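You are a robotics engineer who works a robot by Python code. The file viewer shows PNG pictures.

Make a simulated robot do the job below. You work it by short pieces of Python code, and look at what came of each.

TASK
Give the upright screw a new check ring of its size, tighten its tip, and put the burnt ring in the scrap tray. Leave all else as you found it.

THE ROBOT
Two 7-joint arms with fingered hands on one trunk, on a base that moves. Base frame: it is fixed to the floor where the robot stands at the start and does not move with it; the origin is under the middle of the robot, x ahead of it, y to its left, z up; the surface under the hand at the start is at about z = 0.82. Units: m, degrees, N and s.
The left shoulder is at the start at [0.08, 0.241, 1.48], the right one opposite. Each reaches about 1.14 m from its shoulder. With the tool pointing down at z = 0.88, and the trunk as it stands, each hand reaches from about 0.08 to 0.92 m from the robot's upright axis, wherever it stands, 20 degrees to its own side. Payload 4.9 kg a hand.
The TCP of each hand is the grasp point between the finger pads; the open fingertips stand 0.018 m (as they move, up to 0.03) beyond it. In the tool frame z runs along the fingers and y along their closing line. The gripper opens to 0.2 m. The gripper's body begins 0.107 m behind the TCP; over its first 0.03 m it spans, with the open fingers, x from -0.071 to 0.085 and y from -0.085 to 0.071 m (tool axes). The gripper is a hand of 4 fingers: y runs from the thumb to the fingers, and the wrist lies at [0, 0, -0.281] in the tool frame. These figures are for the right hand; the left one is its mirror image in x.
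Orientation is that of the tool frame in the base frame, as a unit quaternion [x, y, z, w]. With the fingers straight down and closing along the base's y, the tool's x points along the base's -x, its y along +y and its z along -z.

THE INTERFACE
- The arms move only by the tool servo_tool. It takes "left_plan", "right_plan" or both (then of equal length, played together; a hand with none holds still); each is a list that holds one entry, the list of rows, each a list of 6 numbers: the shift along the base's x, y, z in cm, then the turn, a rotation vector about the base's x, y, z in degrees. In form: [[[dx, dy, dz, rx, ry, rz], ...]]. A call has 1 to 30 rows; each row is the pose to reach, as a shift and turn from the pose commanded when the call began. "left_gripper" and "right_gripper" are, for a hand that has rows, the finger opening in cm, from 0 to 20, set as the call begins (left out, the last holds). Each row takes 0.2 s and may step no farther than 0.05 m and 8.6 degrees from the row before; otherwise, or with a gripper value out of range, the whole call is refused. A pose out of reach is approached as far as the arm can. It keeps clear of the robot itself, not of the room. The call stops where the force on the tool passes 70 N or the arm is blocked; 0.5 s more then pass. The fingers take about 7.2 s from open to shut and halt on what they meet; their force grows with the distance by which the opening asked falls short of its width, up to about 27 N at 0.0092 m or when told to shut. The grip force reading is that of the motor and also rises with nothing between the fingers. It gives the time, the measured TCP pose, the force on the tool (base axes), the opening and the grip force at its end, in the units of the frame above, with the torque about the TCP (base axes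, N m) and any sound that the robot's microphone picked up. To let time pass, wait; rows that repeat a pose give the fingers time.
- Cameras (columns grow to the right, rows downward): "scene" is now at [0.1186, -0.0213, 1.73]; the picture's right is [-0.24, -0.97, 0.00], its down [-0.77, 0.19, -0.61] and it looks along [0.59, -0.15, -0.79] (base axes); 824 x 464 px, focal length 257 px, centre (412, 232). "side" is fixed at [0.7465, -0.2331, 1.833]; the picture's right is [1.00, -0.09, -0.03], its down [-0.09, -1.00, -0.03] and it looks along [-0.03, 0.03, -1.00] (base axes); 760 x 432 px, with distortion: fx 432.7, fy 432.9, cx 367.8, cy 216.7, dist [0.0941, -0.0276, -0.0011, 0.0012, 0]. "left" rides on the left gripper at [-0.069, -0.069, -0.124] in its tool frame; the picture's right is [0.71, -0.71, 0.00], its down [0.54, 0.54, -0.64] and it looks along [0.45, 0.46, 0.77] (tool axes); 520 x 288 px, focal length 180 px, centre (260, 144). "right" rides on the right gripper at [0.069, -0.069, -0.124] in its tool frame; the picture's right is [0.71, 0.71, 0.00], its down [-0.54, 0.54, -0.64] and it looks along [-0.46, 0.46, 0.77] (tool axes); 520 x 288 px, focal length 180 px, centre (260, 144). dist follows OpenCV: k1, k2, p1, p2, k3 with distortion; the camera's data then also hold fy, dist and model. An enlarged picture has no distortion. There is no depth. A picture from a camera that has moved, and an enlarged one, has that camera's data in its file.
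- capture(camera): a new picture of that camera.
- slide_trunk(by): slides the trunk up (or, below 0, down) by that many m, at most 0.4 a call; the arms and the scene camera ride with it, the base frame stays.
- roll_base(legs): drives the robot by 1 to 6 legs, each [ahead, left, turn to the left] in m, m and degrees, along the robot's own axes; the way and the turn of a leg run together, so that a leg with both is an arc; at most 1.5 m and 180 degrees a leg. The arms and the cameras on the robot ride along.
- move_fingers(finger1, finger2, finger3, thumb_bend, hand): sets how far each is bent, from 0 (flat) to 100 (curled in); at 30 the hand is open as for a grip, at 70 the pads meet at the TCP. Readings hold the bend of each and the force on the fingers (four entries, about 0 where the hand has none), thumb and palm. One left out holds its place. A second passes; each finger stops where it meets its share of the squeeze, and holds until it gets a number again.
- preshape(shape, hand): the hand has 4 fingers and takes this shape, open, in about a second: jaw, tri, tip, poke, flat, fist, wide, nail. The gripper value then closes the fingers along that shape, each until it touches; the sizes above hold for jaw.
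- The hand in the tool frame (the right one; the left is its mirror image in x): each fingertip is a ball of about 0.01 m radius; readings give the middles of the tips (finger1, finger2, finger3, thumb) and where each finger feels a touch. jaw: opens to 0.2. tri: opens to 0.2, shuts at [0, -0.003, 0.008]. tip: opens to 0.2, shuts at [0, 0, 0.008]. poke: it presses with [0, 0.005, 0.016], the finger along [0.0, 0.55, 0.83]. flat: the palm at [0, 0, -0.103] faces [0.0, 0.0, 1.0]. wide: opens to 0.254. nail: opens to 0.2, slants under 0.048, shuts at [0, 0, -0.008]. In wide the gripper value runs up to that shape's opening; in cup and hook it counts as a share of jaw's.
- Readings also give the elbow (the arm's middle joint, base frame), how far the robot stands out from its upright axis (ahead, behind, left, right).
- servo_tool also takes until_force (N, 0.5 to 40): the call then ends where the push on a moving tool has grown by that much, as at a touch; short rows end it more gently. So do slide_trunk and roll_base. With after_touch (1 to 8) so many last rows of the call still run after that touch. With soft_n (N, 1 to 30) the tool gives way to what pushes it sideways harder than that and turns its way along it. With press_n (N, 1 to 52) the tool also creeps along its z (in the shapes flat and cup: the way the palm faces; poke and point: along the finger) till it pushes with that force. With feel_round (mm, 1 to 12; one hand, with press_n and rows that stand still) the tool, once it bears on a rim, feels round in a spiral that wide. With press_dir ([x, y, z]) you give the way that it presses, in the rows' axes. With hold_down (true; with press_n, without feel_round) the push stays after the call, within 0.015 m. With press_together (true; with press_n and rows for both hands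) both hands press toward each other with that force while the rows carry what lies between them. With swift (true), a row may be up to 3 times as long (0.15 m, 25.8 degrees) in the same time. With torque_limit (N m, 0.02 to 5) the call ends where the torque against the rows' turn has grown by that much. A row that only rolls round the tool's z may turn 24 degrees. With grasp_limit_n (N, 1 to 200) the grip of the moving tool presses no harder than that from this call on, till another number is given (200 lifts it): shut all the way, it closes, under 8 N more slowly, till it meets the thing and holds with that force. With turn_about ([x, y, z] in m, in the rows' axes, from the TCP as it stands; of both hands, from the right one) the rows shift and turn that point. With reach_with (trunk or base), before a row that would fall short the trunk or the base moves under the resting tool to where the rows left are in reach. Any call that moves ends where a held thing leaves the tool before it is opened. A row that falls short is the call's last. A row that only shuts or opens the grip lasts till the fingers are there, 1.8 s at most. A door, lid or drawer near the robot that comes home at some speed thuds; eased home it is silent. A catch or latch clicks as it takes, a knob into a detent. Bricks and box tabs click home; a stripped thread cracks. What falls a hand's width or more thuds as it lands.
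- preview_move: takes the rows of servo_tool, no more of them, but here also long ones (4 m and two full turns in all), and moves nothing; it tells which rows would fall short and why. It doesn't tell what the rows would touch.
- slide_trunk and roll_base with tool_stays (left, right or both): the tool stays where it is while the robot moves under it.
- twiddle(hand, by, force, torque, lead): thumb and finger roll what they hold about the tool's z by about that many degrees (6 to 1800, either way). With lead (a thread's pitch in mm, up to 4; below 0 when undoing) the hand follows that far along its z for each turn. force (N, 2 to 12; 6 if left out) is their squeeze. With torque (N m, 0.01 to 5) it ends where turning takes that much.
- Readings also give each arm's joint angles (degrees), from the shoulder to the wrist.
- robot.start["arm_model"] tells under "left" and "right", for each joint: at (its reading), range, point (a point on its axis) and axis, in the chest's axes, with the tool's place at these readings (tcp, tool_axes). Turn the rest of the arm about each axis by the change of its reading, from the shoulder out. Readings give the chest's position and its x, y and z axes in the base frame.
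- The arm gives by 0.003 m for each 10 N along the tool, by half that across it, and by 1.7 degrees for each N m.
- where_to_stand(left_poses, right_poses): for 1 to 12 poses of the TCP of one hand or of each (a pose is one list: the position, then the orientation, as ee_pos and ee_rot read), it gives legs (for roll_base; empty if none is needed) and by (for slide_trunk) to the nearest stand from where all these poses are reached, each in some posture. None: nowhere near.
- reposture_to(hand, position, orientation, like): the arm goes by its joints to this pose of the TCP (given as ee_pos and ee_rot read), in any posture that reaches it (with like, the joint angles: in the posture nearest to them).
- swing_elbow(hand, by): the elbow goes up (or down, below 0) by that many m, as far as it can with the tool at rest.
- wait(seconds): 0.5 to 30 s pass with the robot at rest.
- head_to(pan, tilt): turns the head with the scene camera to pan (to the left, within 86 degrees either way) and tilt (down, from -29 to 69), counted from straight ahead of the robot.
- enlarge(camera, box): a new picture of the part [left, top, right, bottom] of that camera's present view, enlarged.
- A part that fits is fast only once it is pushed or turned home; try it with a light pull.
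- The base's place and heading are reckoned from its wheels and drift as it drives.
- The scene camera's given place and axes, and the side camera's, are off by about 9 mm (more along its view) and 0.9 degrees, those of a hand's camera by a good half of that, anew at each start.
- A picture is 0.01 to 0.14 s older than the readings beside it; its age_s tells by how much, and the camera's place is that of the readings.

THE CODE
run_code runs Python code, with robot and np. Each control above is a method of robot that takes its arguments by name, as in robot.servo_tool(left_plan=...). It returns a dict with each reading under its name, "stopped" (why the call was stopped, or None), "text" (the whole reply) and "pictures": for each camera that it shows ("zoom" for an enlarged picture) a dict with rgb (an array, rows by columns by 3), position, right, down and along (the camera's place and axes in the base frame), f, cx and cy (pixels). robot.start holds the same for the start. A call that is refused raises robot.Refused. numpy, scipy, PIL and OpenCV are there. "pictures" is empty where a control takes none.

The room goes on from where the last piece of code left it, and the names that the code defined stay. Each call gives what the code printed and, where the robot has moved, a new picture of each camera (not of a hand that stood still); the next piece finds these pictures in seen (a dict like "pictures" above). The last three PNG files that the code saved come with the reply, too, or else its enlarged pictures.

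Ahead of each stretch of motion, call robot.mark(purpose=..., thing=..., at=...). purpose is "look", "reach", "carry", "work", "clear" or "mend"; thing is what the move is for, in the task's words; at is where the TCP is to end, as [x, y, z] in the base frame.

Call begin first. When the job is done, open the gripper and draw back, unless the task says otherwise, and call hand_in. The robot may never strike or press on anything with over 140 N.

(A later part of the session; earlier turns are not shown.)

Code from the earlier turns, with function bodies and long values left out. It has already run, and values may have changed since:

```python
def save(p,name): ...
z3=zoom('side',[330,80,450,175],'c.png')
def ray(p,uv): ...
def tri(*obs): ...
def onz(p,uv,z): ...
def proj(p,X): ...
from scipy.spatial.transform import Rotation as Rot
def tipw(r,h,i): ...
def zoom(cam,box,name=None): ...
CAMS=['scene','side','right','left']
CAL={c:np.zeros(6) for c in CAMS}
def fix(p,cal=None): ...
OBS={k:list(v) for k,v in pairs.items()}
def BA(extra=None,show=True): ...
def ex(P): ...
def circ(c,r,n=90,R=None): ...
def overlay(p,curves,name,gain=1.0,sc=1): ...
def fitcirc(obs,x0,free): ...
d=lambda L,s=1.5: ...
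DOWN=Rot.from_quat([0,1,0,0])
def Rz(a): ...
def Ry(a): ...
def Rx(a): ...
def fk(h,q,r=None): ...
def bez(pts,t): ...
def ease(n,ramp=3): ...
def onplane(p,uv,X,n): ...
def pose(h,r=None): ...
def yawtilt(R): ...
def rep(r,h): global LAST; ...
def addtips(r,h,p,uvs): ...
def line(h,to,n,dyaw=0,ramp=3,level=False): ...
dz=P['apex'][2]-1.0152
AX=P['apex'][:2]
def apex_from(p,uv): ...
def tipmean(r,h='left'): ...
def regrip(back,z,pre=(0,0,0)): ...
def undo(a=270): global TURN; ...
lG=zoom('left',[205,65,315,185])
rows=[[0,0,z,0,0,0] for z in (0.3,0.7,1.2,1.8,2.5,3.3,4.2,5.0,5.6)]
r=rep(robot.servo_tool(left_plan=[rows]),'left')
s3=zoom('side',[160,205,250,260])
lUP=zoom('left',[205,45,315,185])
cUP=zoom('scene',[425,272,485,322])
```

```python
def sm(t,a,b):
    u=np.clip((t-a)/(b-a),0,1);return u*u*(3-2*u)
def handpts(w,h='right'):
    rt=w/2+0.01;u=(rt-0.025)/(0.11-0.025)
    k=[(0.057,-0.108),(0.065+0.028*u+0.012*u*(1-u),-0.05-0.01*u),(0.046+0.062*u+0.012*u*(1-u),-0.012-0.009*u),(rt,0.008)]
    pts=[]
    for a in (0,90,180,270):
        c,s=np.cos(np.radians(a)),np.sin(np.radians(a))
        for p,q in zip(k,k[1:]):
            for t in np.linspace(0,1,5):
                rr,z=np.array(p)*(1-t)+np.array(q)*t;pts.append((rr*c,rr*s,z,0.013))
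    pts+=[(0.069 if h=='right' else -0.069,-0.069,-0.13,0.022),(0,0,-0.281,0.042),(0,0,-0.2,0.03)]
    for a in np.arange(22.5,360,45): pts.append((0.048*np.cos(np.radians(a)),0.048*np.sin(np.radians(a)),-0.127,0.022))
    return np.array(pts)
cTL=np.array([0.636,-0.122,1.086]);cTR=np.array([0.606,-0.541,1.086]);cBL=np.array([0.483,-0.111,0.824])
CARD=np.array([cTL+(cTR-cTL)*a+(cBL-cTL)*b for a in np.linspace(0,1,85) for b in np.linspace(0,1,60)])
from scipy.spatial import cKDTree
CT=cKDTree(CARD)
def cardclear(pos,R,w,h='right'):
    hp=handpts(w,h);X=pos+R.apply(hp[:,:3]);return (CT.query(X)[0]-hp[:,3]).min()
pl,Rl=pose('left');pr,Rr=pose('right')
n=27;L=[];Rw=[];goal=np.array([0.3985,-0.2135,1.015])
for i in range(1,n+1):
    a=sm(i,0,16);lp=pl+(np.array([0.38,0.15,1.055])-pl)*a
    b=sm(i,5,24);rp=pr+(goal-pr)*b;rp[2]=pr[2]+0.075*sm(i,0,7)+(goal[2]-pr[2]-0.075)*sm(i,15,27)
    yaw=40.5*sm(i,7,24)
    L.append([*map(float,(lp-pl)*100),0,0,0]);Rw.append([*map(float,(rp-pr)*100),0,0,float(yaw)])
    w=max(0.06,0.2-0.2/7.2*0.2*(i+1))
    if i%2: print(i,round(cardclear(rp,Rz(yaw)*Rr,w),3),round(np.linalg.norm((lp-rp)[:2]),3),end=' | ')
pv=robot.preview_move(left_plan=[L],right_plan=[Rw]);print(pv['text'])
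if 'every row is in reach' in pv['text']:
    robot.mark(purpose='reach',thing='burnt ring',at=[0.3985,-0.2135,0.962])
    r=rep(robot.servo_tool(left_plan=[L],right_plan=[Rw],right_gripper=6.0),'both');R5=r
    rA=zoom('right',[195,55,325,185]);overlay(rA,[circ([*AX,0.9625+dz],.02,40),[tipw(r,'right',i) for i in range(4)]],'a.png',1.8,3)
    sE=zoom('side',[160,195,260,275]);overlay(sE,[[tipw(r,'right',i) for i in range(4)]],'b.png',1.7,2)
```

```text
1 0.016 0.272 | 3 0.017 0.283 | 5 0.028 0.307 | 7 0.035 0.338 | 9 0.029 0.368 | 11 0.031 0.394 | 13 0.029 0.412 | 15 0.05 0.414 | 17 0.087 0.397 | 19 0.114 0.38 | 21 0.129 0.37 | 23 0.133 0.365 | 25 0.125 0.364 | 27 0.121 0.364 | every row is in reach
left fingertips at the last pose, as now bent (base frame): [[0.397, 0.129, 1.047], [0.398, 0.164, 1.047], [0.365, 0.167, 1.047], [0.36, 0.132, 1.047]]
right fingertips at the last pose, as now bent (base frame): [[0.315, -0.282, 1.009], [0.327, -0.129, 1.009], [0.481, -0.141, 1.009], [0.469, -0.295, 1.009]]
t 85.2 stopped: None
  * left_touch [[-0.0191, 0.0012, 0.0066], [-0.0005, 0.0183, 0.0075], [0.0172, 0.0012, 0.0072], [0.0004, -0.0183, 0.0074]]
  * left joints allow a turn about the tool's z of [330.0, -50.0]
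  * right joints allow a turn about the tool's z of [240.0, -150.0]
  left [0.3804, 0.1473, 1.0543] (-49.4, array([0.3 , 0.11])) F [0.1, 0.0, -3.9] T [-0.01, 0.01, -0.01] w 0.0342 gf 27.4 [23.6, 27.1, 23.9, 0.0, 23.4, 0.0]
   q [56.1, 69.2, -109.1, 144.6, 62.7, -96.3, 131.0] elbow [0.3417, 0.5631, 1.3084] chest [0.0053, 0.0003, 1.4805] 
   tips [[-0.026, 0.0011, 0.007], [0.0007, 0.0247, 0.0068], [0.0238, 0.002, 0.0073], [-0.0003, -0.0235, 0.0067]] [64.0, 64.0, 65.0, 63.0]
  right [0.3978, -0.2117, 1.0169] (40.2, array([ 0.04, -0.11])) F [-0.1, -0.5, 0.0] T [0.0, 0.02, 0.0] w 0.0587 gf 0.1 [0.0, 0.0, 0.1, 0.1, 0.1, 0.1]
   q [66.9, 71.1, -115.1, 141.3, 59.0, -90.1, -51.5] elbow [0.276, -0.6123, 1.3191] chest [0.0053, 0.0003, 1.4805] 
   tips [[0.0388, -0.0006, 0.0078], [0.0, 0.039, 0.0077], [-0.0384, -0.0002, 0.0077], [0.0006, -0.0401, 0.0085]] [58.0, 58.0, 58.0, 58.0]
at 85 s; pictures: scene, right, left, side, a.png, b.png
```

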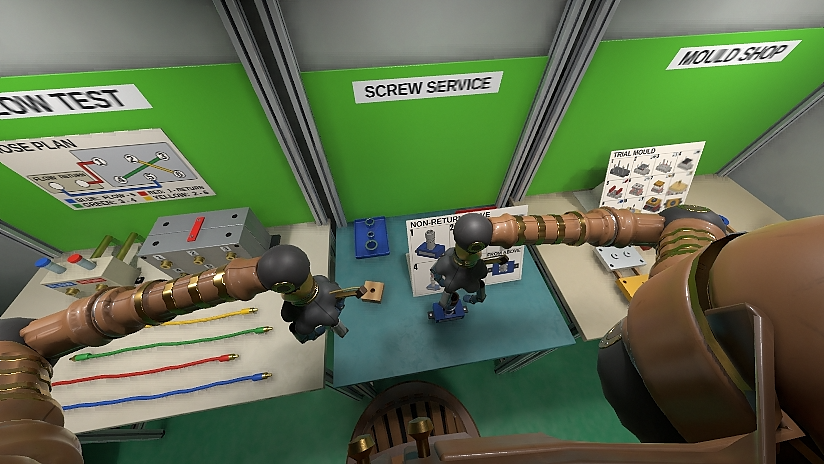

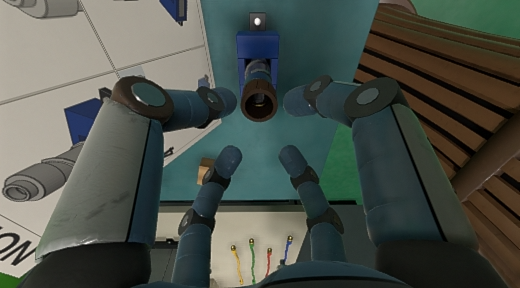

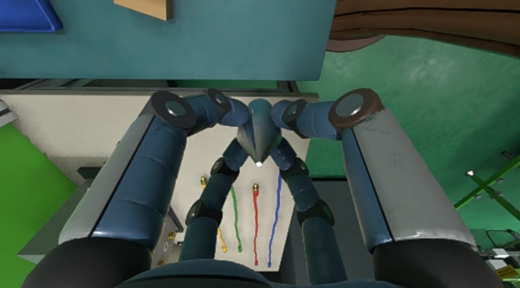

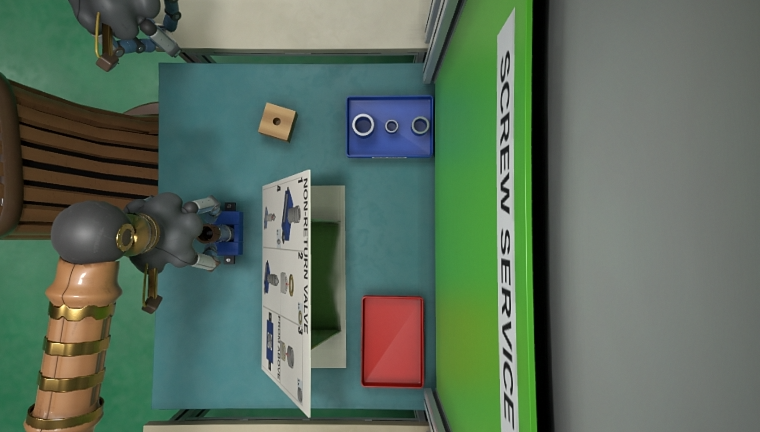

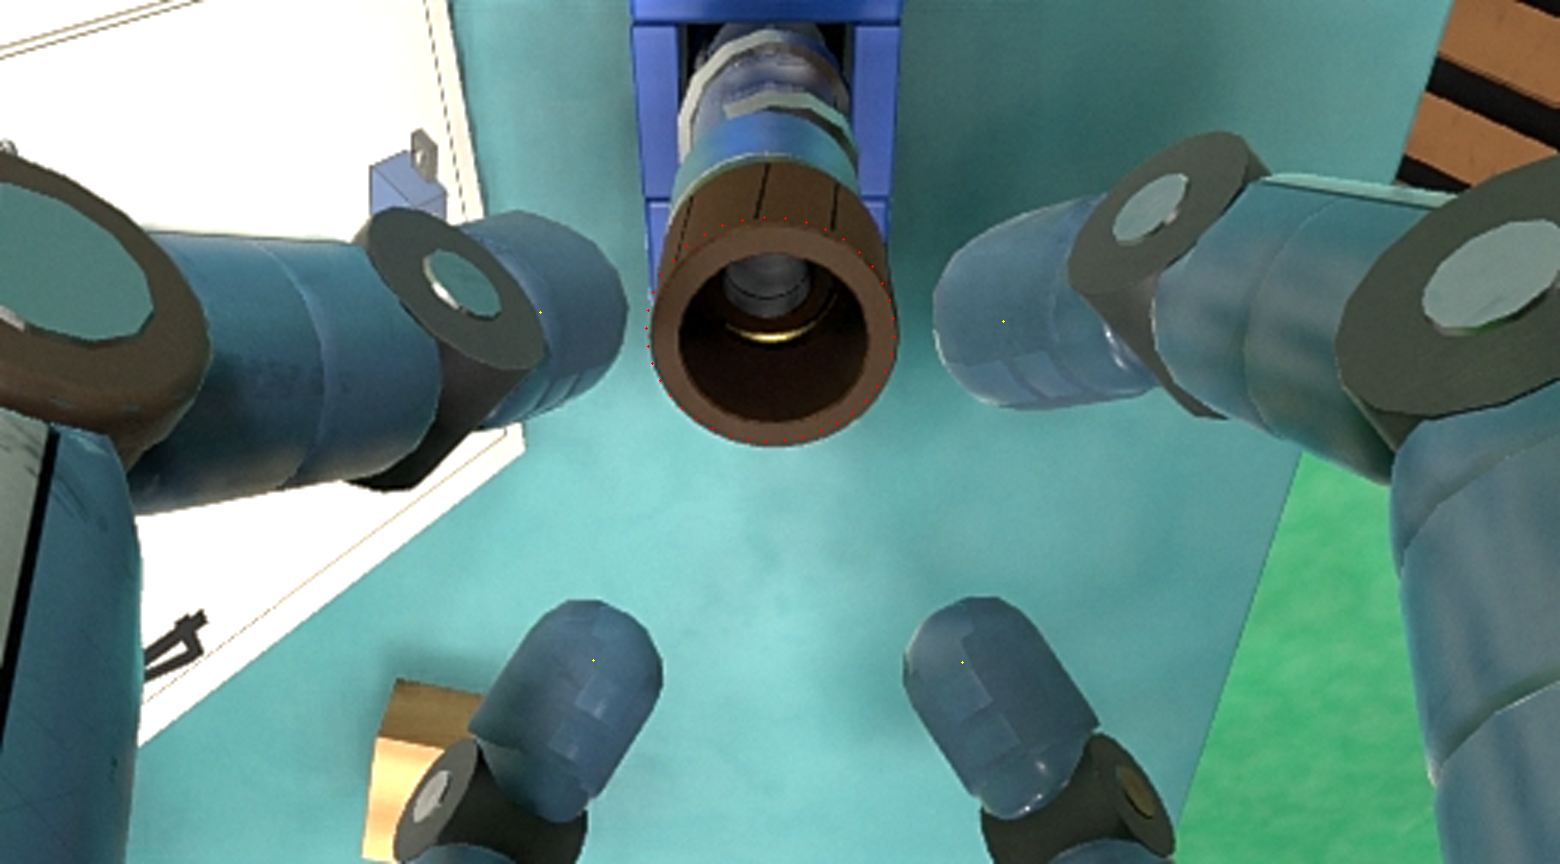

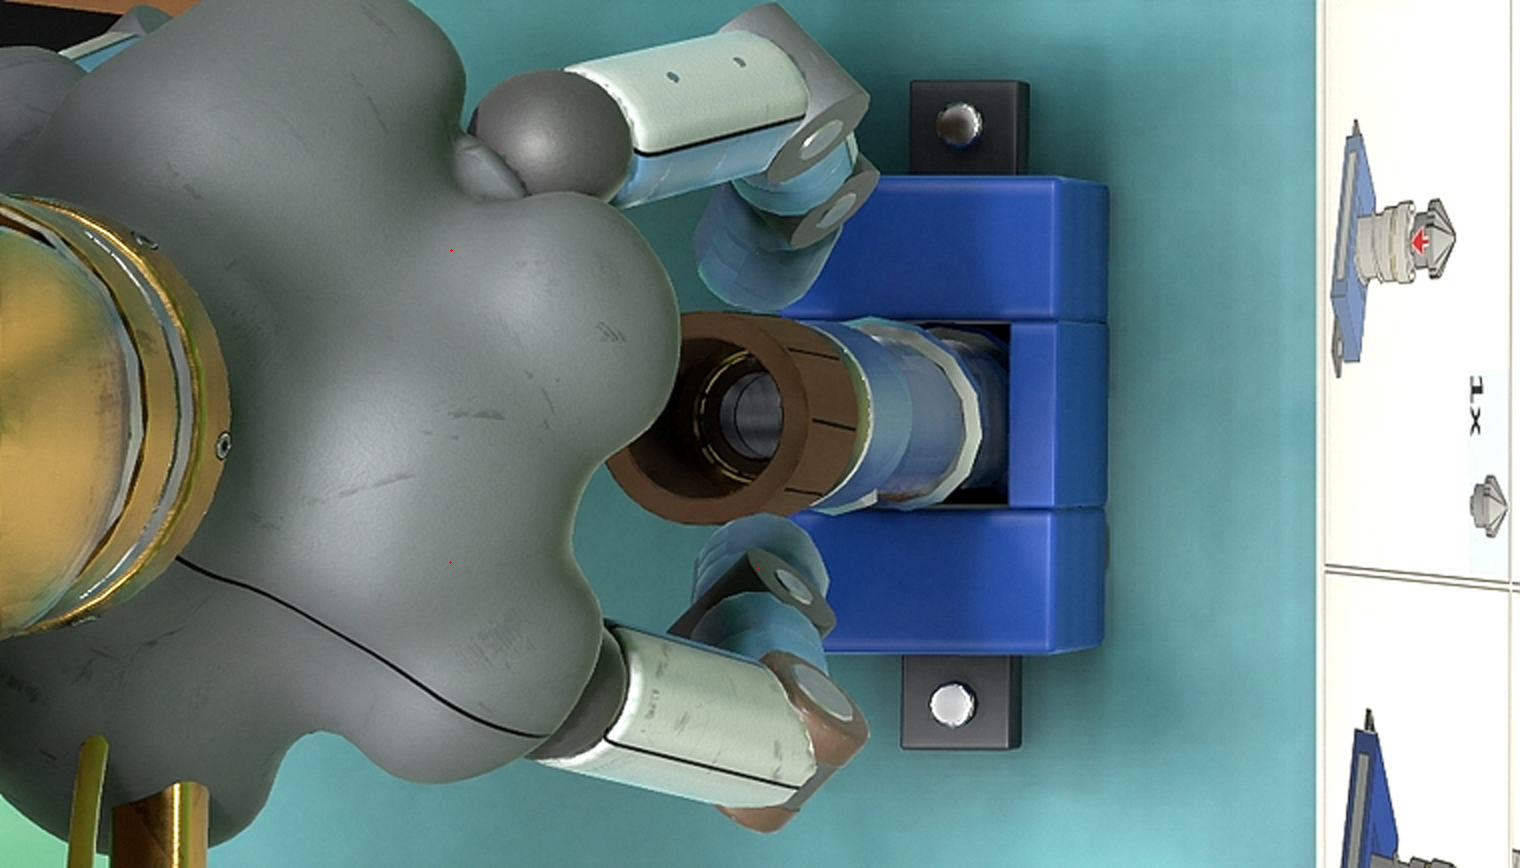

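```python
tp5=np.array(R5['right_ee_pos'])
for uv,z in(((868,100),.047),((868,735),.047),((879,178),.008),((834,618),.008),((820,143),.05),((838,208),.012),((820,697),.05),((791,583),.012),((553,135),.108)):
    print(uv,Rz(4.5).apply(onz(fix(sE),(uv[0]/2,uv[1]/2),tp5[2]+z)-tp5))
r=rep(robot.servo_tool(right_plan=[line('right',[0.3980,-0.2128,0.9628],8,0,2)],right_gripper=5.2),'right')
if abs(r['right_force'][2])<2:
    r=rep(robot.servo_tool(right_plan=[[[0,0,0,0,0,0]]],right_gripper=0,grasp_limit_n=10),'right');R6=r
    print(tipmean(r,'right'))
rB=zoom('right',[195,55,325,185]);overlay(rB,[circ([*AX,0.9625+dz],.02,40),[tipw(r,'right',i) for i in range(4)]],'a.png',1.8,2)
sF=zoom('side',[250,260,450,430],'b.png');cF=zoom('scene',[395,195,545,305],'c.png')
```

```text
(868, 100) [0.0673 0.0504 0.047 ]
(868, 735) [ 0.0682 -0.0544  0.047 ]
(879, 178) [0.0549 0.0393 0.008 ]
(834, 618) [ 0.0477 -0.037   0.008 ]
(820, 143) [0.0605 0.0432 0.05  ]
(838, 208) [0.0493 0.034  0.012 ]
(820, 697) [ 0.0612 -0.048   0.05  ]
(791, 583) [ 0.0416 -0.0307  0.012 ]
(553, 135) [0.0412 0.0414 0.108 ]
t 87.3 stopped: None
  * left_touch [[-0.0201, 0.0007, 0.0079], [-0.0003, 0.0185, 0.0069], [0.0163, 0.0016, 0.007], [0.0001, -0.0186, 0.0072]]
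  * right joints allow a turn about the tool's z of [250.0, -150.0]
  right [0.3977, -0.2132, 0.9634] (40.2, array([ 0.19, -0.18])) F [-0.1, 0.1, 0.8] T [0.01, 0.01, -0.01] w 0.0521 gf 0.1 [0.0, 0.0, 0.0, 0.1, 0.1, 0.0]
   q [67.4, 68.8, -121.5, 136.9, 52.8, -86.1, -53.3] elbow [0.2696, -0.6048, 1.2958] chest [0.0052, 0.0003, 1.4805] 
   tips [[0.0358, 0.0002, 0.0084], [-0.0001, 0.0361, 0.0075], [-0.0358, -0.0002, 0.0085], [0.0002, -0.0366, 0.008]] [60.0, 60.0, 60.0, 59.0]
t 88.8 stopped: None
  * left_mean force [0.04, -0.06, -3.72]
  * left_touch [[-0.0188, 0.0005, 0.0079], [0.0001, 0.0195, 0.0065], [0.0174, 0.0019, 0.0069], [0.0001, -0.0176, 0.007]]
  * right_mean force [-0.03, 0.08, 0.27]
  * right_touch [[0.0191, -0.0004, 0.0076], [-0.0004, 0.0175, 0.0077], [-0.0191, 0.0005, 0.0084], [0.0, -0.0199, 0.0081]]
  * right joints allow a turn about the tool's z of [250.0, -150.0]
  right [0.3991, -0.212, 0.9623] (40.2, array([ 0.04, -0.11])) F [0.5, -0.3, -0.4] T [-0.02, 0.06, 0.0] w 0.0349 gf 10.5 [10.7, 9.7, 10.6, 0.0, 9.5, 0.1]
   q [67.4, 68.7, -121.6, 136.9, 52.8, -86.0, -53.3] elbow [0.2683, -0.6061, 1.2957] chest [0.0054, 0.0002, 1.4805] 
   tips [[0.0254, 0.0, 0.0079], [0.0003, 0.025, 0.0081], [-0.0261, -0.0001, 0.0081], [-0.0001, -0.0275, 0.008]] [63.0, 64.0, 63.0, 62.0]
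[ 0.3996 -0.2124  0.9543]
at 89 s; pictures: scene, right, side, a.png, b.png, c.png
```

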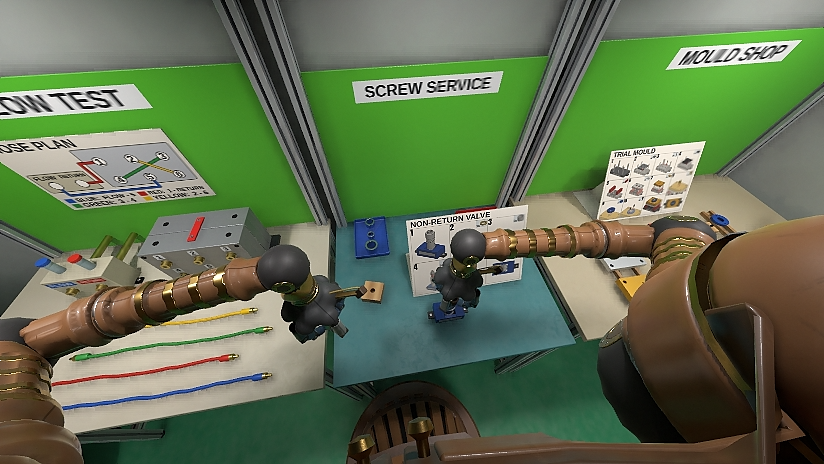

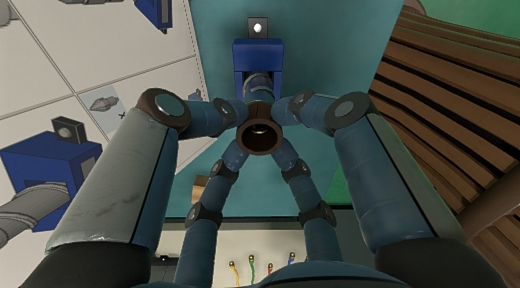

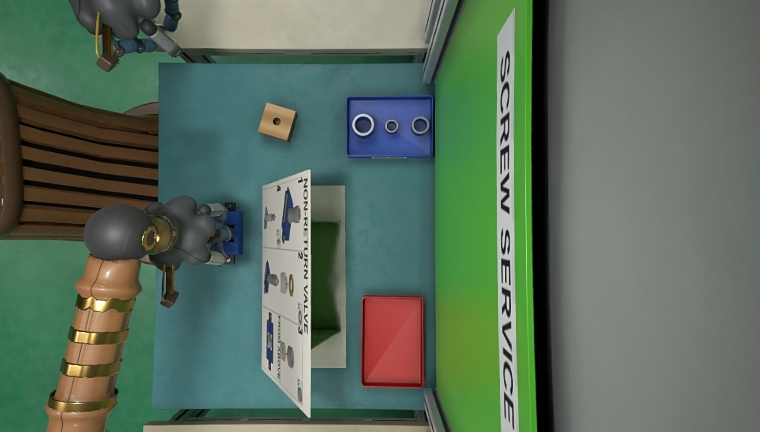

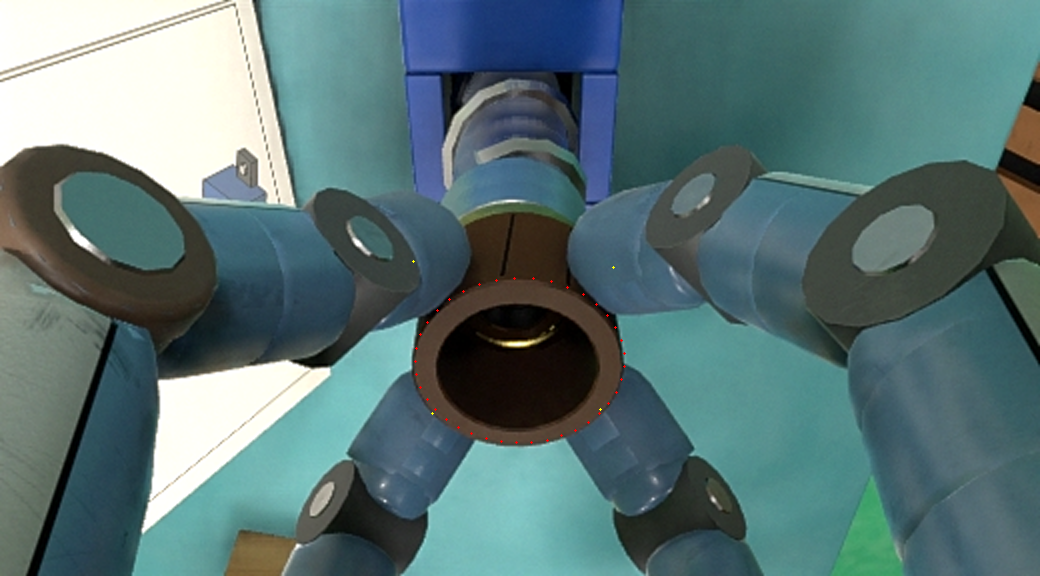

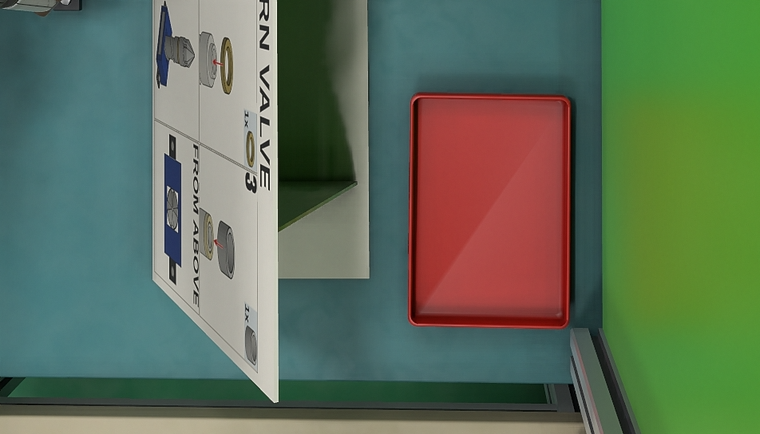

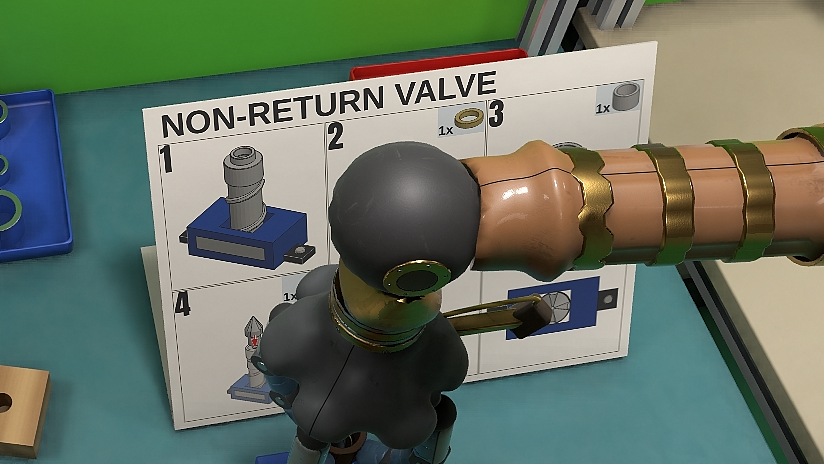

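```python
pr,Rr=pose('right')
goal=np.array([0.755,-0.465,0.975]);n=30;Rw=[]
for i in range(1,n+1):
    rp=pr+(goal-pr)*sm(i,3,24);rp[2]=pr[2]+(1.145-pr[2])*sm(i,0,13)+(goal[2]-1.145)*sm(i,19,30)
    Rw.append([*map(float,(rp-pr)*100),0,0,0])
    print(i,round(cardclear(rp,Rr,0.04),3),round(CT.query(rp-[0,0,.012])[0]-.023,3),end=' | ')
pv=robot.preview_move(right_plan=[Rw]);print(pv['text'])
if 'every row is in reach' in pv['text']:
    robot.mark(purpose='carry',thing='burnt ring',at=[0.755,-0.465,0.847])
    r=rep(robot.servo_tool(right_plan=[Rw]),'right');R7=r
    sG=zoom('side',[188,218,238,248]);overlay(sG,[],'a.png',1.7,1.5)
    cG=zoom('scene',[432,286,468,316]);overlay(cG,[],'b.png',1.7,1.5)
```

```text
1 0.1 0.108 | 2 0.104 0.113 | 3 0.111 0.119 | 4 0.117 0.126 | 5 0.12 0.129 | 6 0.121 0.13 | 7 0.119 0.128 | 8 0.114 0.123 | 9 0.106 0.114 | 10 0.095 0.103 | 11 0.081 0.089 | 12 0.065 0.071 | 13 0.049 0.051 | 14 0.039 0.033 | 15 0.041 0.024 | 16 0.038 0.029 | 17 0.044 0.043 | 18 0.057 0.061 | 19 0.072 0.078 | 20 0.085 0.093 | 21 0.09 0.104 | 22 0.093 0.112 | 23 0.093 0.118 | 24 0.089 0.123 | 25 0.083 0.129 | 26 0.083 0.137 | 27 0.085 0.147 | 28 0.081 0.155 | 29 0.079 0.161 | 30 0.078 0.163 | every row is in reach
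right fingertips at the last pose, as now bent (base frame): [[0.734, -0.483, 0.968], [0.738, -0.447, 0.968], [0.774, -0.449, 0.968], [0.772, -0.486, 0.968]]
t 96.0 stopped: None
  * left_touch [[-0.0189, 0.0007, 0.007], [-0.0001, 0.0185, 0.0068], [0.0176, 0.0018, 0.0085], [0.0, -0.0175, 0.0072]]
  * right_touch [[0.0189, 0.0004, 0.0074], [0.0008, 0.0177, 0.0081], [-0.0201, 0.0008, 0.0083], [-0.0002, -0.0206, 0.0079]]
  * right joints allow a turn about the tool's z of [310.0, -60.0]
  right [0.7532, -0.4637, 0.9775] (40.6, array([ 0.04, -0.11])) F [-0.1, 0.0, -1.8] T [0.0, 0.01, -0.01] w 0.0342 gf 10.4 [10.2, 8.9, 9.8, 0.1, 8.1, 0.0]
   q [55.2, 74.1, -97.6, 73.7, 76.6, -78.5, -109.7] elbow [0.3578, -0.5677, 1.3521] chest [0.0071, -0.0011, 1.4798] 
   tips [[0.0254, 0.0, 0.0079], [0.0001, 0.0263, 0.008], [-0.0275, -0.0001, 0.0089], [-0.0001, -0.0275, 0.008]] [63.0, 64.0, 63.0, 63.0]
at 96 s; pictures: scene, right, side, a.png, b.png
```

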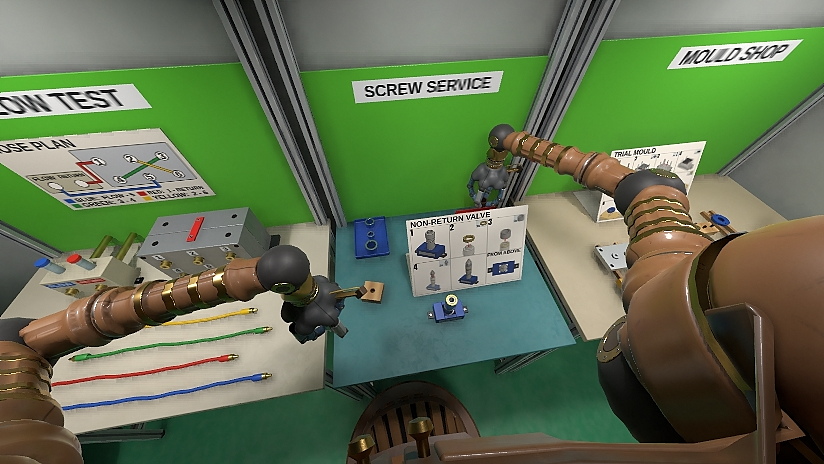

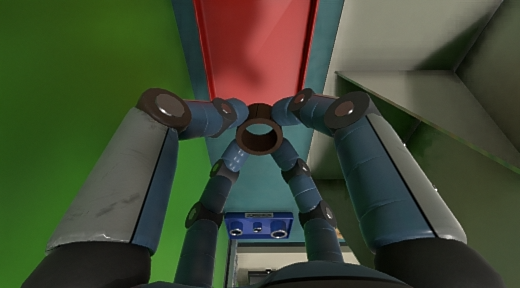

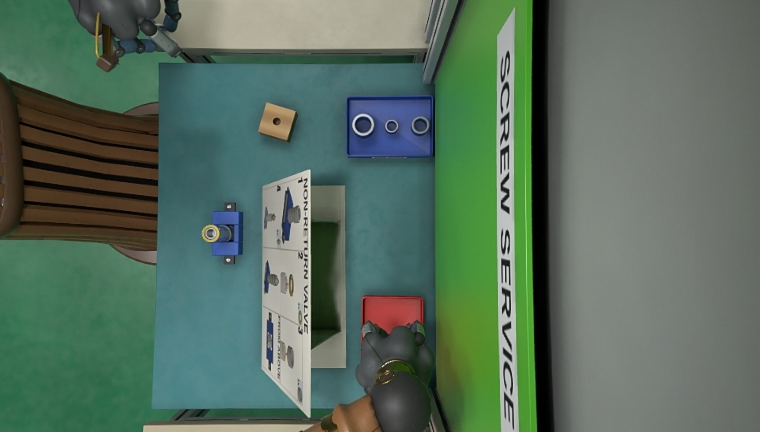

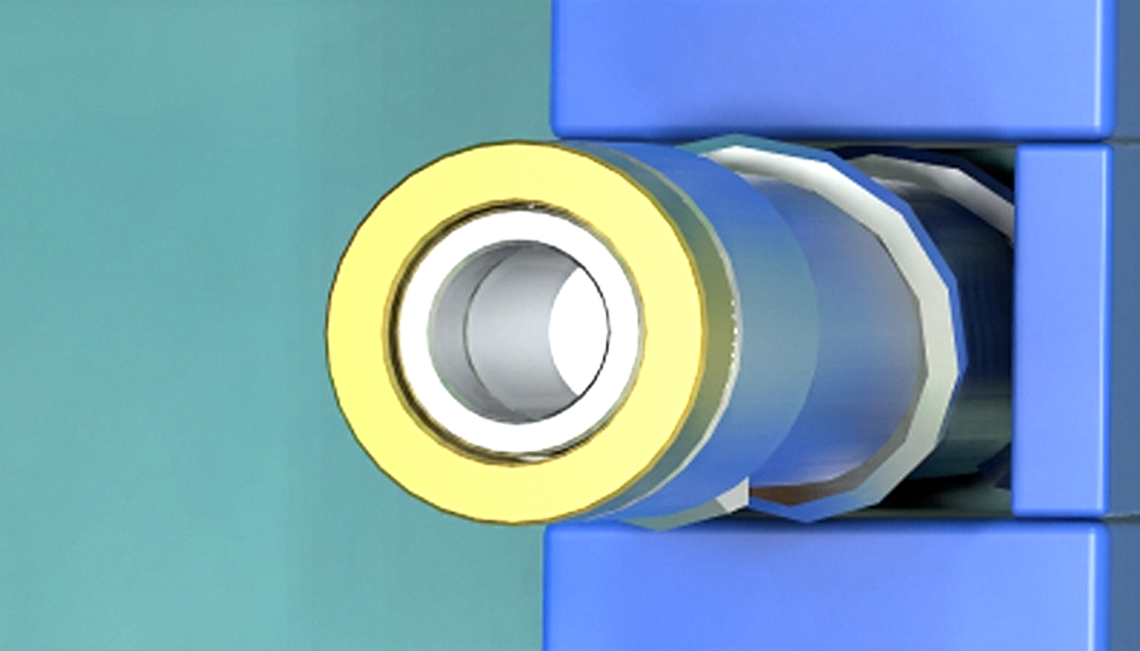

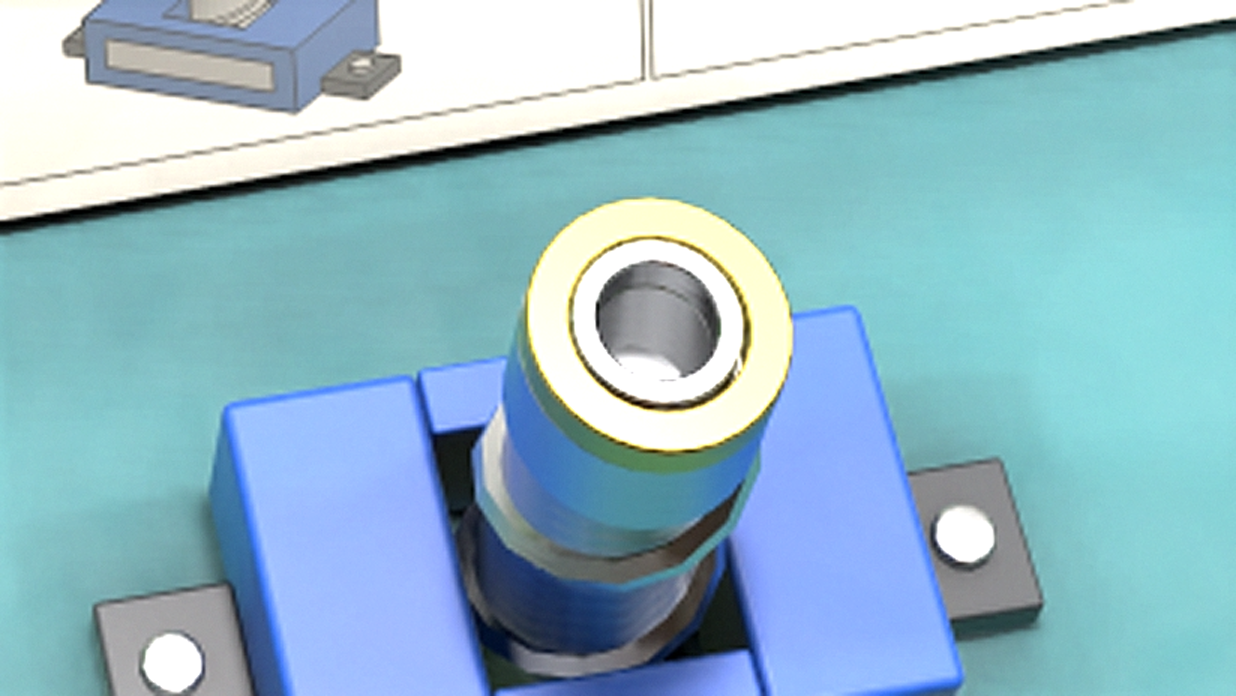

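```python
rC=zoom('right',[210,200,305,252]);overlay(rC,[],'a.png',1.8,2)
r=rep(robot.servo_tool(right_plan=[line('right',[0.7535,-0.464,0.862],9,0,2)]),'right')
if not r['stopped'] and r['right_force'][2]<1:
    r=rep(robot.servo_tool(right_plan=[[[0,0,-z,0,0,0] for z in np.arange(0.3,2.5,0.3).tolist()]],until_force=2.0),'right')
rD=zoom('right',[195,55,325,185]);overlay(rD,[],'b.png',1.5,2)
```

```text
t 98.3 stopped: None
  * left_touch [[-0.0185, 0.0007, 0.0069], [0.0002, 0.0191, 0.0073], [0.0164, 0.0019, 0.0085], [0.0, -0.0175, 0.0059]]
  * right_touch [[0.0191, 0.0001, 0.0074], [0.0004, 0.0179, 0.0088], [-0.0195, 0.0006, 0.0082], [0.0002, -0.0193, 0.0081]]
  * right joints allow a turn about the tool's z of [300.0, -50.0]
  right [0.7558, -0.4656, 0.8607] (40.7, array([ 0.23, -0.28])) F [0.4, -0.5, -0.6] T [-0.03, -0.03, 0.02] w 0.0342 gf 9.9 [10.6, 9.1, 10.2, 0.0, 7.8, 0.0]
   q [50.7, 66.0, -99.6, 61.1, 72.7, -70.8, -115.4] elbow [0.3692, -0.5292, 1.291] chest [0.0066, -0.001, 1.4814] 
   tips [[0.0254, 0.0, 0.0079], [0.0001, 0.0263, 0.008], [-0.0275, -0.0001, 0.0089], [-0.0001, -0.0275, 0.008]] [63.0, 64.0, 63.0, 63.0]
t 99.9 stopped: stopped in row 6 (right hand): the force on the tool changed by as much as was asked; the commanded pose now lies on the row's line, as far along as the tool got
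  * left_touch [[-0.0198, 0.002, 0.007], [0.0001, 0.0184, 0.0072], [0.0175, 0.0021, 0.0075], [-0.0001, -0.019, 0.0071]]
  * right_touch [[0.0192, 0.0002, 0.0075], [0.0001, 0.0174, 0.0083], [-0.0191, -0.0003, 0.0087], [0.0004, -0.0197, 0.0076]]
  * right joints allow a turn about the tool's z of [300.0, -50.0]
  * stopped in row 6 (right hand) the force on the tool changed by as much as was asked; the commanded pose now lies on the row's line, as far along as the tool got
  right [0.7535, -0.4658, 0.8486] (40.7, array([ 0.19, -0.17])) F [0.3, 0.1, -0.3] T [-0.01, -0.04, 0.0] w 0.0342 gf 10.2 [10.9, 9.5, 10.8, 0.0, 8.1, 0.0]
   q [50.3, 65.1, -99.5, 59.8, 72.1, -70.0, -115.9] elbow [0.3679, -0.5253, 1.2859] chest [0.0066, -0.001, 1.4814] 
   tips [[0.0254, 0.0, 0.0079], [0.0001, 0.0263, 0.008], [-0.0258, -0.0002, 0.0083], [-0.0001, -0.0275, 0.008]] [63.0, 64.0, 63.0, 63.0]
at 100 s; pictures: scene, right, side, a.png, b.png
```

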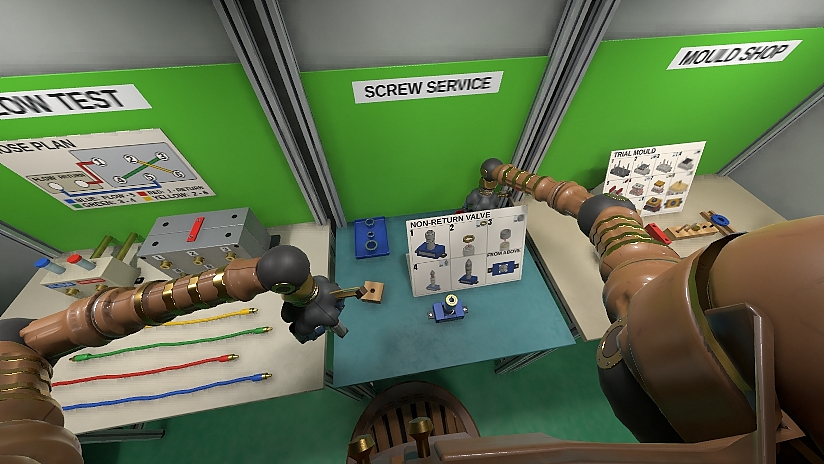

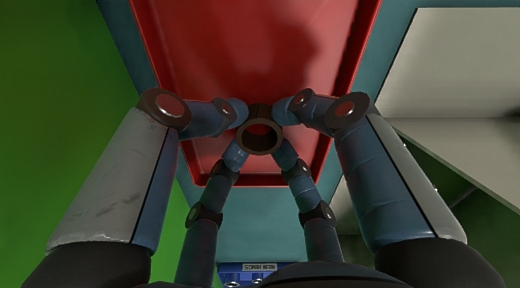

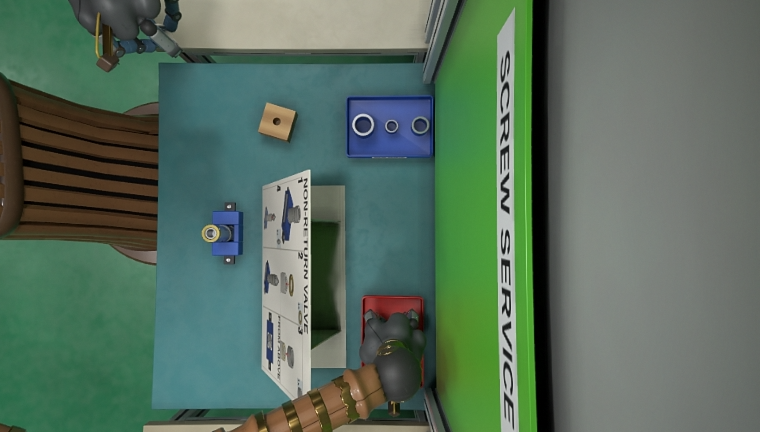

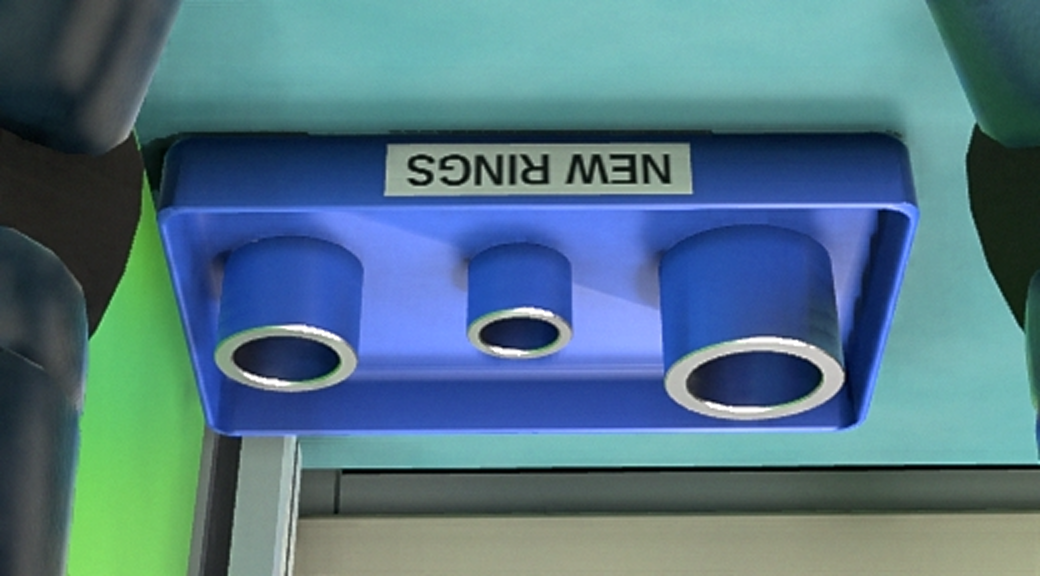

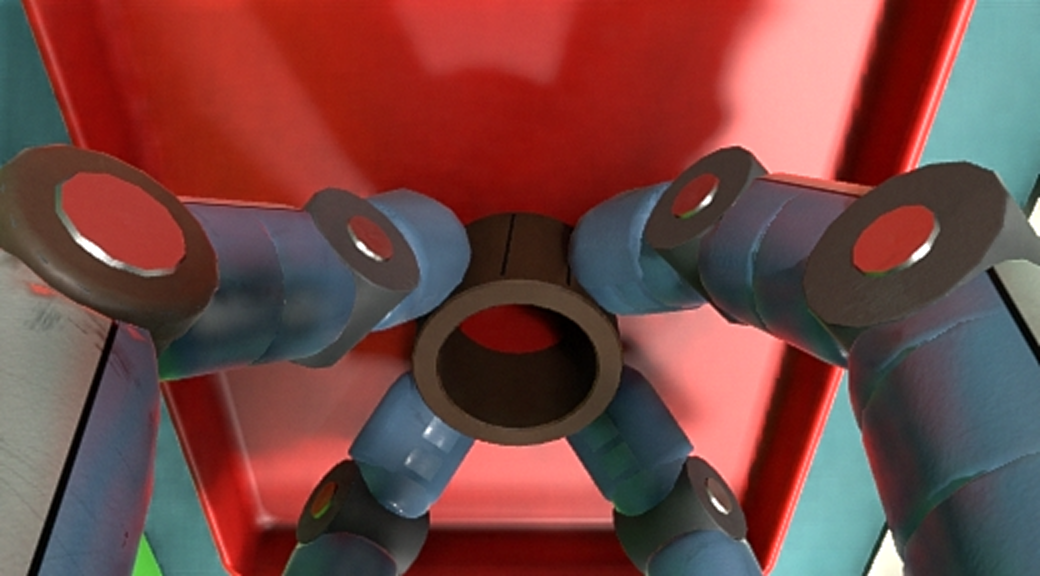

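```python
for k in range(4): addtips(R5,'right',rA,d([(528,312),(1030,314),(585,676),(980,674)],3))
OBS['med'].append((rC,(143,178.5)));OBS['small'].append((rC,(260,166)));OBS['big'].append((rC,(377.5,188.5)))
OBS['seat']=[(sG,(520/1.5,331/1.5)),(cG,(658/1.5,320/1.5))]
OBS['burnt']=[(rA,(773/3,333/3)),(sE,(713/2,418/2))]
def ex2(P): return ex(P)+list((P['seat']-P['apex'])[:2]/.0004)+[(P['burnt'][2]-P['seat'][2]-0.024)/.0004,(P['big'][2]-P['med'][2]-0.006)/.0005,(P['med'][2]-P['small'][2]-0.006)/.0005]
P=BA(ex2,show=False)
for c in CAMS: print(c,CAL[c][:3]*1000,np.degrees(CAL[c][3:]))
print({k:P[k] for k in('apex','seat','burnt','med','small','big')})
W0=onz(fix(z3),(587,204),0.8215);NW=Rz(-4.55).apply([1,0,0]);print('wall dist',(W0-P['med'])@NW,(P['lab2']-P['med'])@NW)
TH=16
RPICK=Rz(-4.55)*Ry(-TH)*Rz(45)*DOWN
PIN=np.array([-0.0205,-0.0205,0.008])
PICK=np.array([*P['med'][:2],0.8405])-RPICK.apply(PIN);print('pick',PICK)
goal=PICK-NW*0.035+[0,0,0.085]
pr,Rr=pose('right');rv=(RPICK*Rr.inv()).as_rotvec(degrees=True)
n=26;Rw=[[0,0,0,0,0,0]]
for i in range(1,n+1):
    rp=pr+(goal-pr)*sm(i,4,25);rp[2]=pr[2]+(0.985-pr[2])*sm(i,0,11)+(goal[2]-0.985)*sm(i,17,26)
    s=sm(i,12,25);Rw.append([*map(float,(rp-pr)*100),*map(float,rv*s)])
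    R_=Rot.from_rotvec(rv*s,degrees=True)*Rr;hp=handpts(0.055)
    if i%2==0: print(i,round(cardclear(rp,R_,0.055),3),round(((W0-(rp+R_.apply(hp[:,:3])))@NW-hp[:,3]).min(),3),end=' | ')
pv=robot.preview_move(right_plan=[Rw]);print(pv['text'])
if 'every row is in reach' in pv['text']:
    robot.mark(purpose='clear',thing='burnt ring',at=[float(v) for v in pr])
    r=rep(robot.servo_tool(right_plan=[Rw[:1]],right_gripper=5.5),'right')
    robot.mark(purpose='reach',thing='new check ring',at=[float(v) for v in PICK])
    r=rep(robot.servo_tool(right_plan=[Rw[1:]]),'right');R8=r
    rE=zoom('right',[150,40,330,190]);overlay(rE,[circ(P['med'],.02,40),circ(P['small'],.015,30),[tipw(r,'right',i) for i in range(4)]],'a.png',1.6,2)
    sH=zoom('side',[345,285,445,395],'b.png')
```

```text
scene [-9.2913  2.8591 -0.9809] [-0.8791  0.0908  0.0399]
side [ 4.5567  4.8722 -4.1951] [ 0.0514  0.0119 -0.1611]
right [-0.7493 -0.3055 10.003 ] [-0.0824  0.3107  0.3981]
left [-0.1714  2.8245  8.8898] [-0.0773  0.0726 -0.3295]
{'apex': array([ 0.3985, -0.2136,  1.0165]), 'seat': array([ 0.3986, -0.2136,  0.9388]), 'burnt': array([ 0.3985, -0.214 ,  0.9628]), 'med': array([ 0.8611, -0.0046,  0.8469]), 'small': array([0.7959, 0.0013, 0.8407]), 'big': array([0.731 , 0.0066, 0.8532])}
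wall dist 0.03645427037189582 0.03861658003530453
pick [ 0.8311 -0.0022  0.8402]
2 0.111 0.04 | 4 0.097 0.04 | 6 0.081 0.04 | 8 0.077 0.04 | 10 0.08 0.039 | 12 0.082 0.038 | 14 0.081 0.04 | 16 0.076 0.044 | 18 0.069 0.047 | 20 0.074 0.05 | 22 0.098 0.053 | 24 0.101 0.054 | 26 0.103 0.054 | every row is in reach
right fingertips at the last pose, as now bent (base frame): [[0.78, -0.017, 0.913], [0.783, 0.02, 0.913], [0.818, 0.017, 0.923], [0.816, -0.02, 0.924]]
t 101.6 stopped: None
  * left_mean force [0.0, 0.13, -3.72]
  * left_touch [[-0.0202, 0.0015, 0.007], [-0.0001, 0.019, 0.0071], [0.0166, 0.0023, 0.0076], [0.0, -0.0181, 0.0066]]
  * right_mean force [0.08, 0.05, 0.18]
  * right joints allow a turn about the tool's z of [300.0, -50.0]
  right [0.7541, -0.4644, 0.8482] (40.7, array([ 0.19, -0.17])) F [0.1, 0.2, 0.5] T [0.01, 0.01, -0.03] w 0.0535 gf 0.0 [0.1, 0.0, 0.0, 0.1, 0.0, 0.1]
   q [50.1, 65.0, -99.4, 59.6, 72.1, -70.0, -115.9] elbow [0.3699, -0.5246, 1.2868] chest [0.0066, -0.0008, 1.4814] 
   tips [[0.0368, 0.0, 0.0084], [0.0003, 0.037, 0.0093], [-0.0371, -0.0008, 0.0084], [0.0003, -0.0367, 0.0079]] [59.0, 59.0, 59.0, 59.0]
t 108.1 stopped: None
  * left_touch [[-0.0196, 0.0017, 0.0069], [-0.0003, 0.0185, 0.0066], [0.0173, 0.0019, 0.0075], [-0.0006, -0.0185, 0.0075]]
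  * right joints allow a turn about the tool's z of [270.0, -110.0]
  right [0.7961, 0.0019, 0.9255] (41.3, array([-15.74,   1.74])) F [-0.4, -0.6, -0.4] T [0.05, 0.03, -0.04] w 0.0536 gf 0.0 [0.0, 0.0, 0.0, 0.0, 0.0, 0.1]
   q [16.9, 67.3, -97.0, 73.8, 53.9, -71.5, -65.4] elbow [0.4858, -0.32, 1.3069] chest [0.0077, 0.0009, 1.4807] 
   tips [[0.0368, 0.0, 0.0084], [0.0003, 0.037, 0.0093], [-0.0371, -0.0008, 0.0084], [0.0003, -0.0367, 0.0079]] [59.0, 59.0, 59.0, 59.0]
at 108 s; pictures: scene, right, side, a.png, b.png
```

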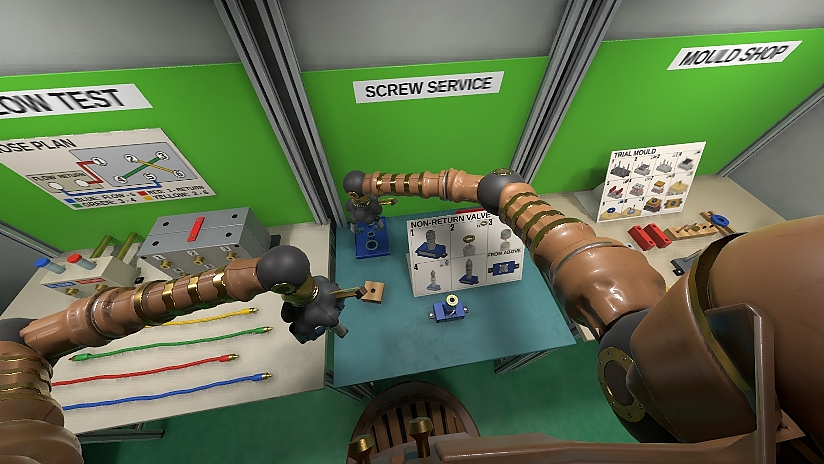

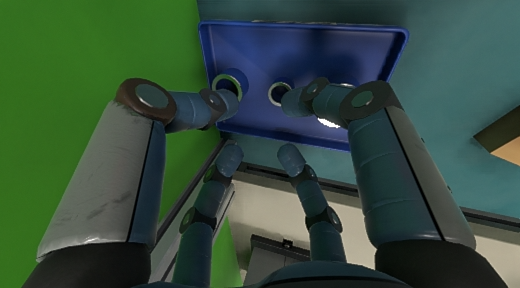

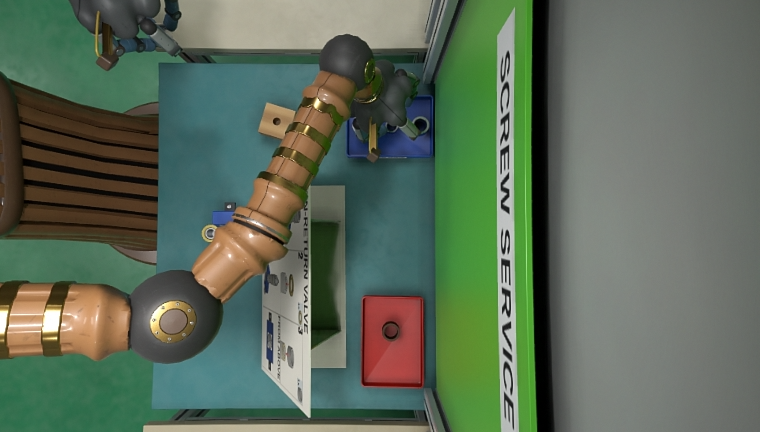

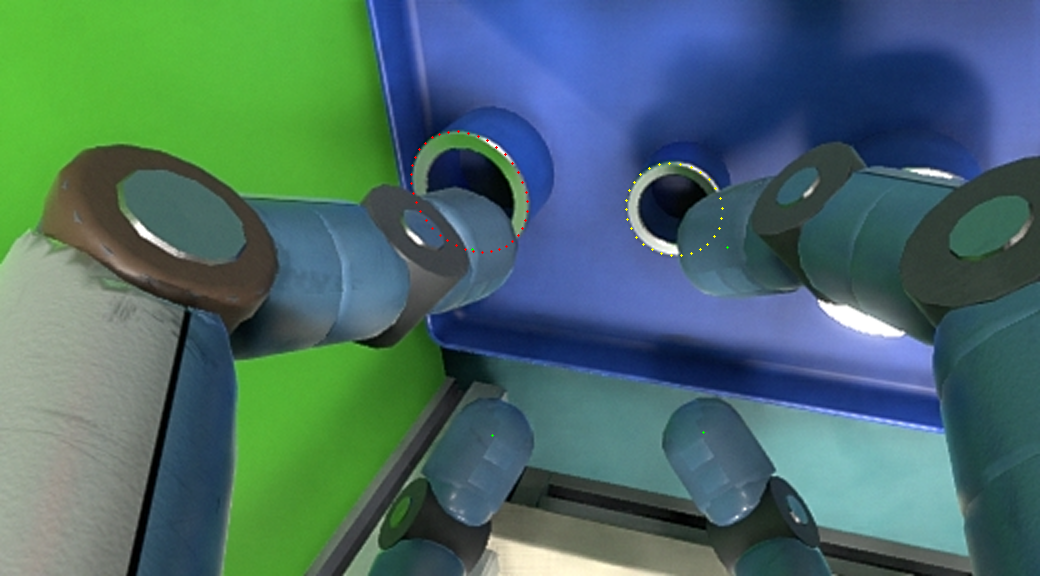

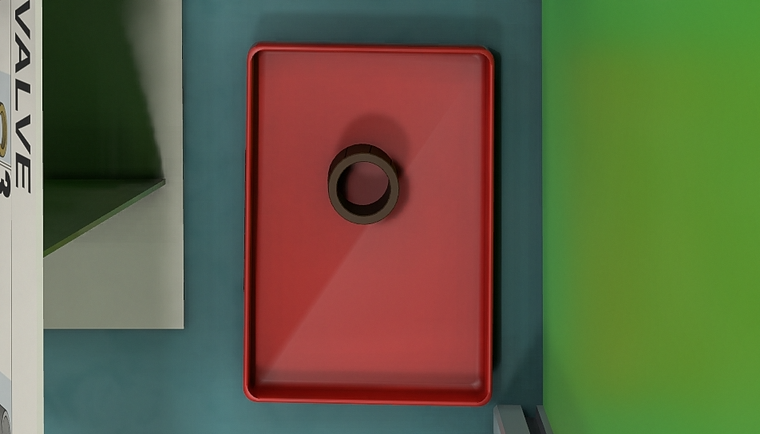

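```python
print('burnt OD',fitcirc([(sH,[(328,188),(399,188),(363,152),(363,224)])],[.754,-.465,.847,.02],[0,1,3]))
r=rep(robot.preshape(shape='poke',hand='right'),'right')
cH=zoom('scene',[325,160,425,270],'a.png');sI=zoom('side',[330,50,450,175],'b.png')
```

```text
burnt OD (array([ 0.754 , -0.4673,  0.847 ,  0.02  ]), np.float64(0.07210963849161797))
t 109.7 stopped: None
  * left_touch [[-0.0201, 0.002, 0.0074], [0.0, 0.0192, 0.0073], [0.0169, 0.0018, 0.0076], [0.0013, -0.0185, 0.0069]]
  right [0.7961, 0.0019, 0.9256] (41.3, array([-15.74,   1.74])) F [-0.2, 0.4, -0.2] T [0.01, -0.01, 0.02] w 0.0 gf 0.0 [0.0, 0.0, 0.0, 0.1, 0.0, 0.0]
   q [16.9, 67.3, -97.0, 73.8, 53.9, -71.5, -65.4] elbow [0.4858, -0.32, 1.3069] chest [0.0076, 0.0011, 1.4807] 
   tips [[0.0334, -0.0004, -0.0368], [0.0006, 0.0343, -0.0366], [-0.0334, -0.0003, -0.0366], [-0.0002, 0.0075, 0.0041]] [75.0, 75.0, 75.0, 82.0]
at 110 s; pictures: scene, right, side, a.png, b.png
```

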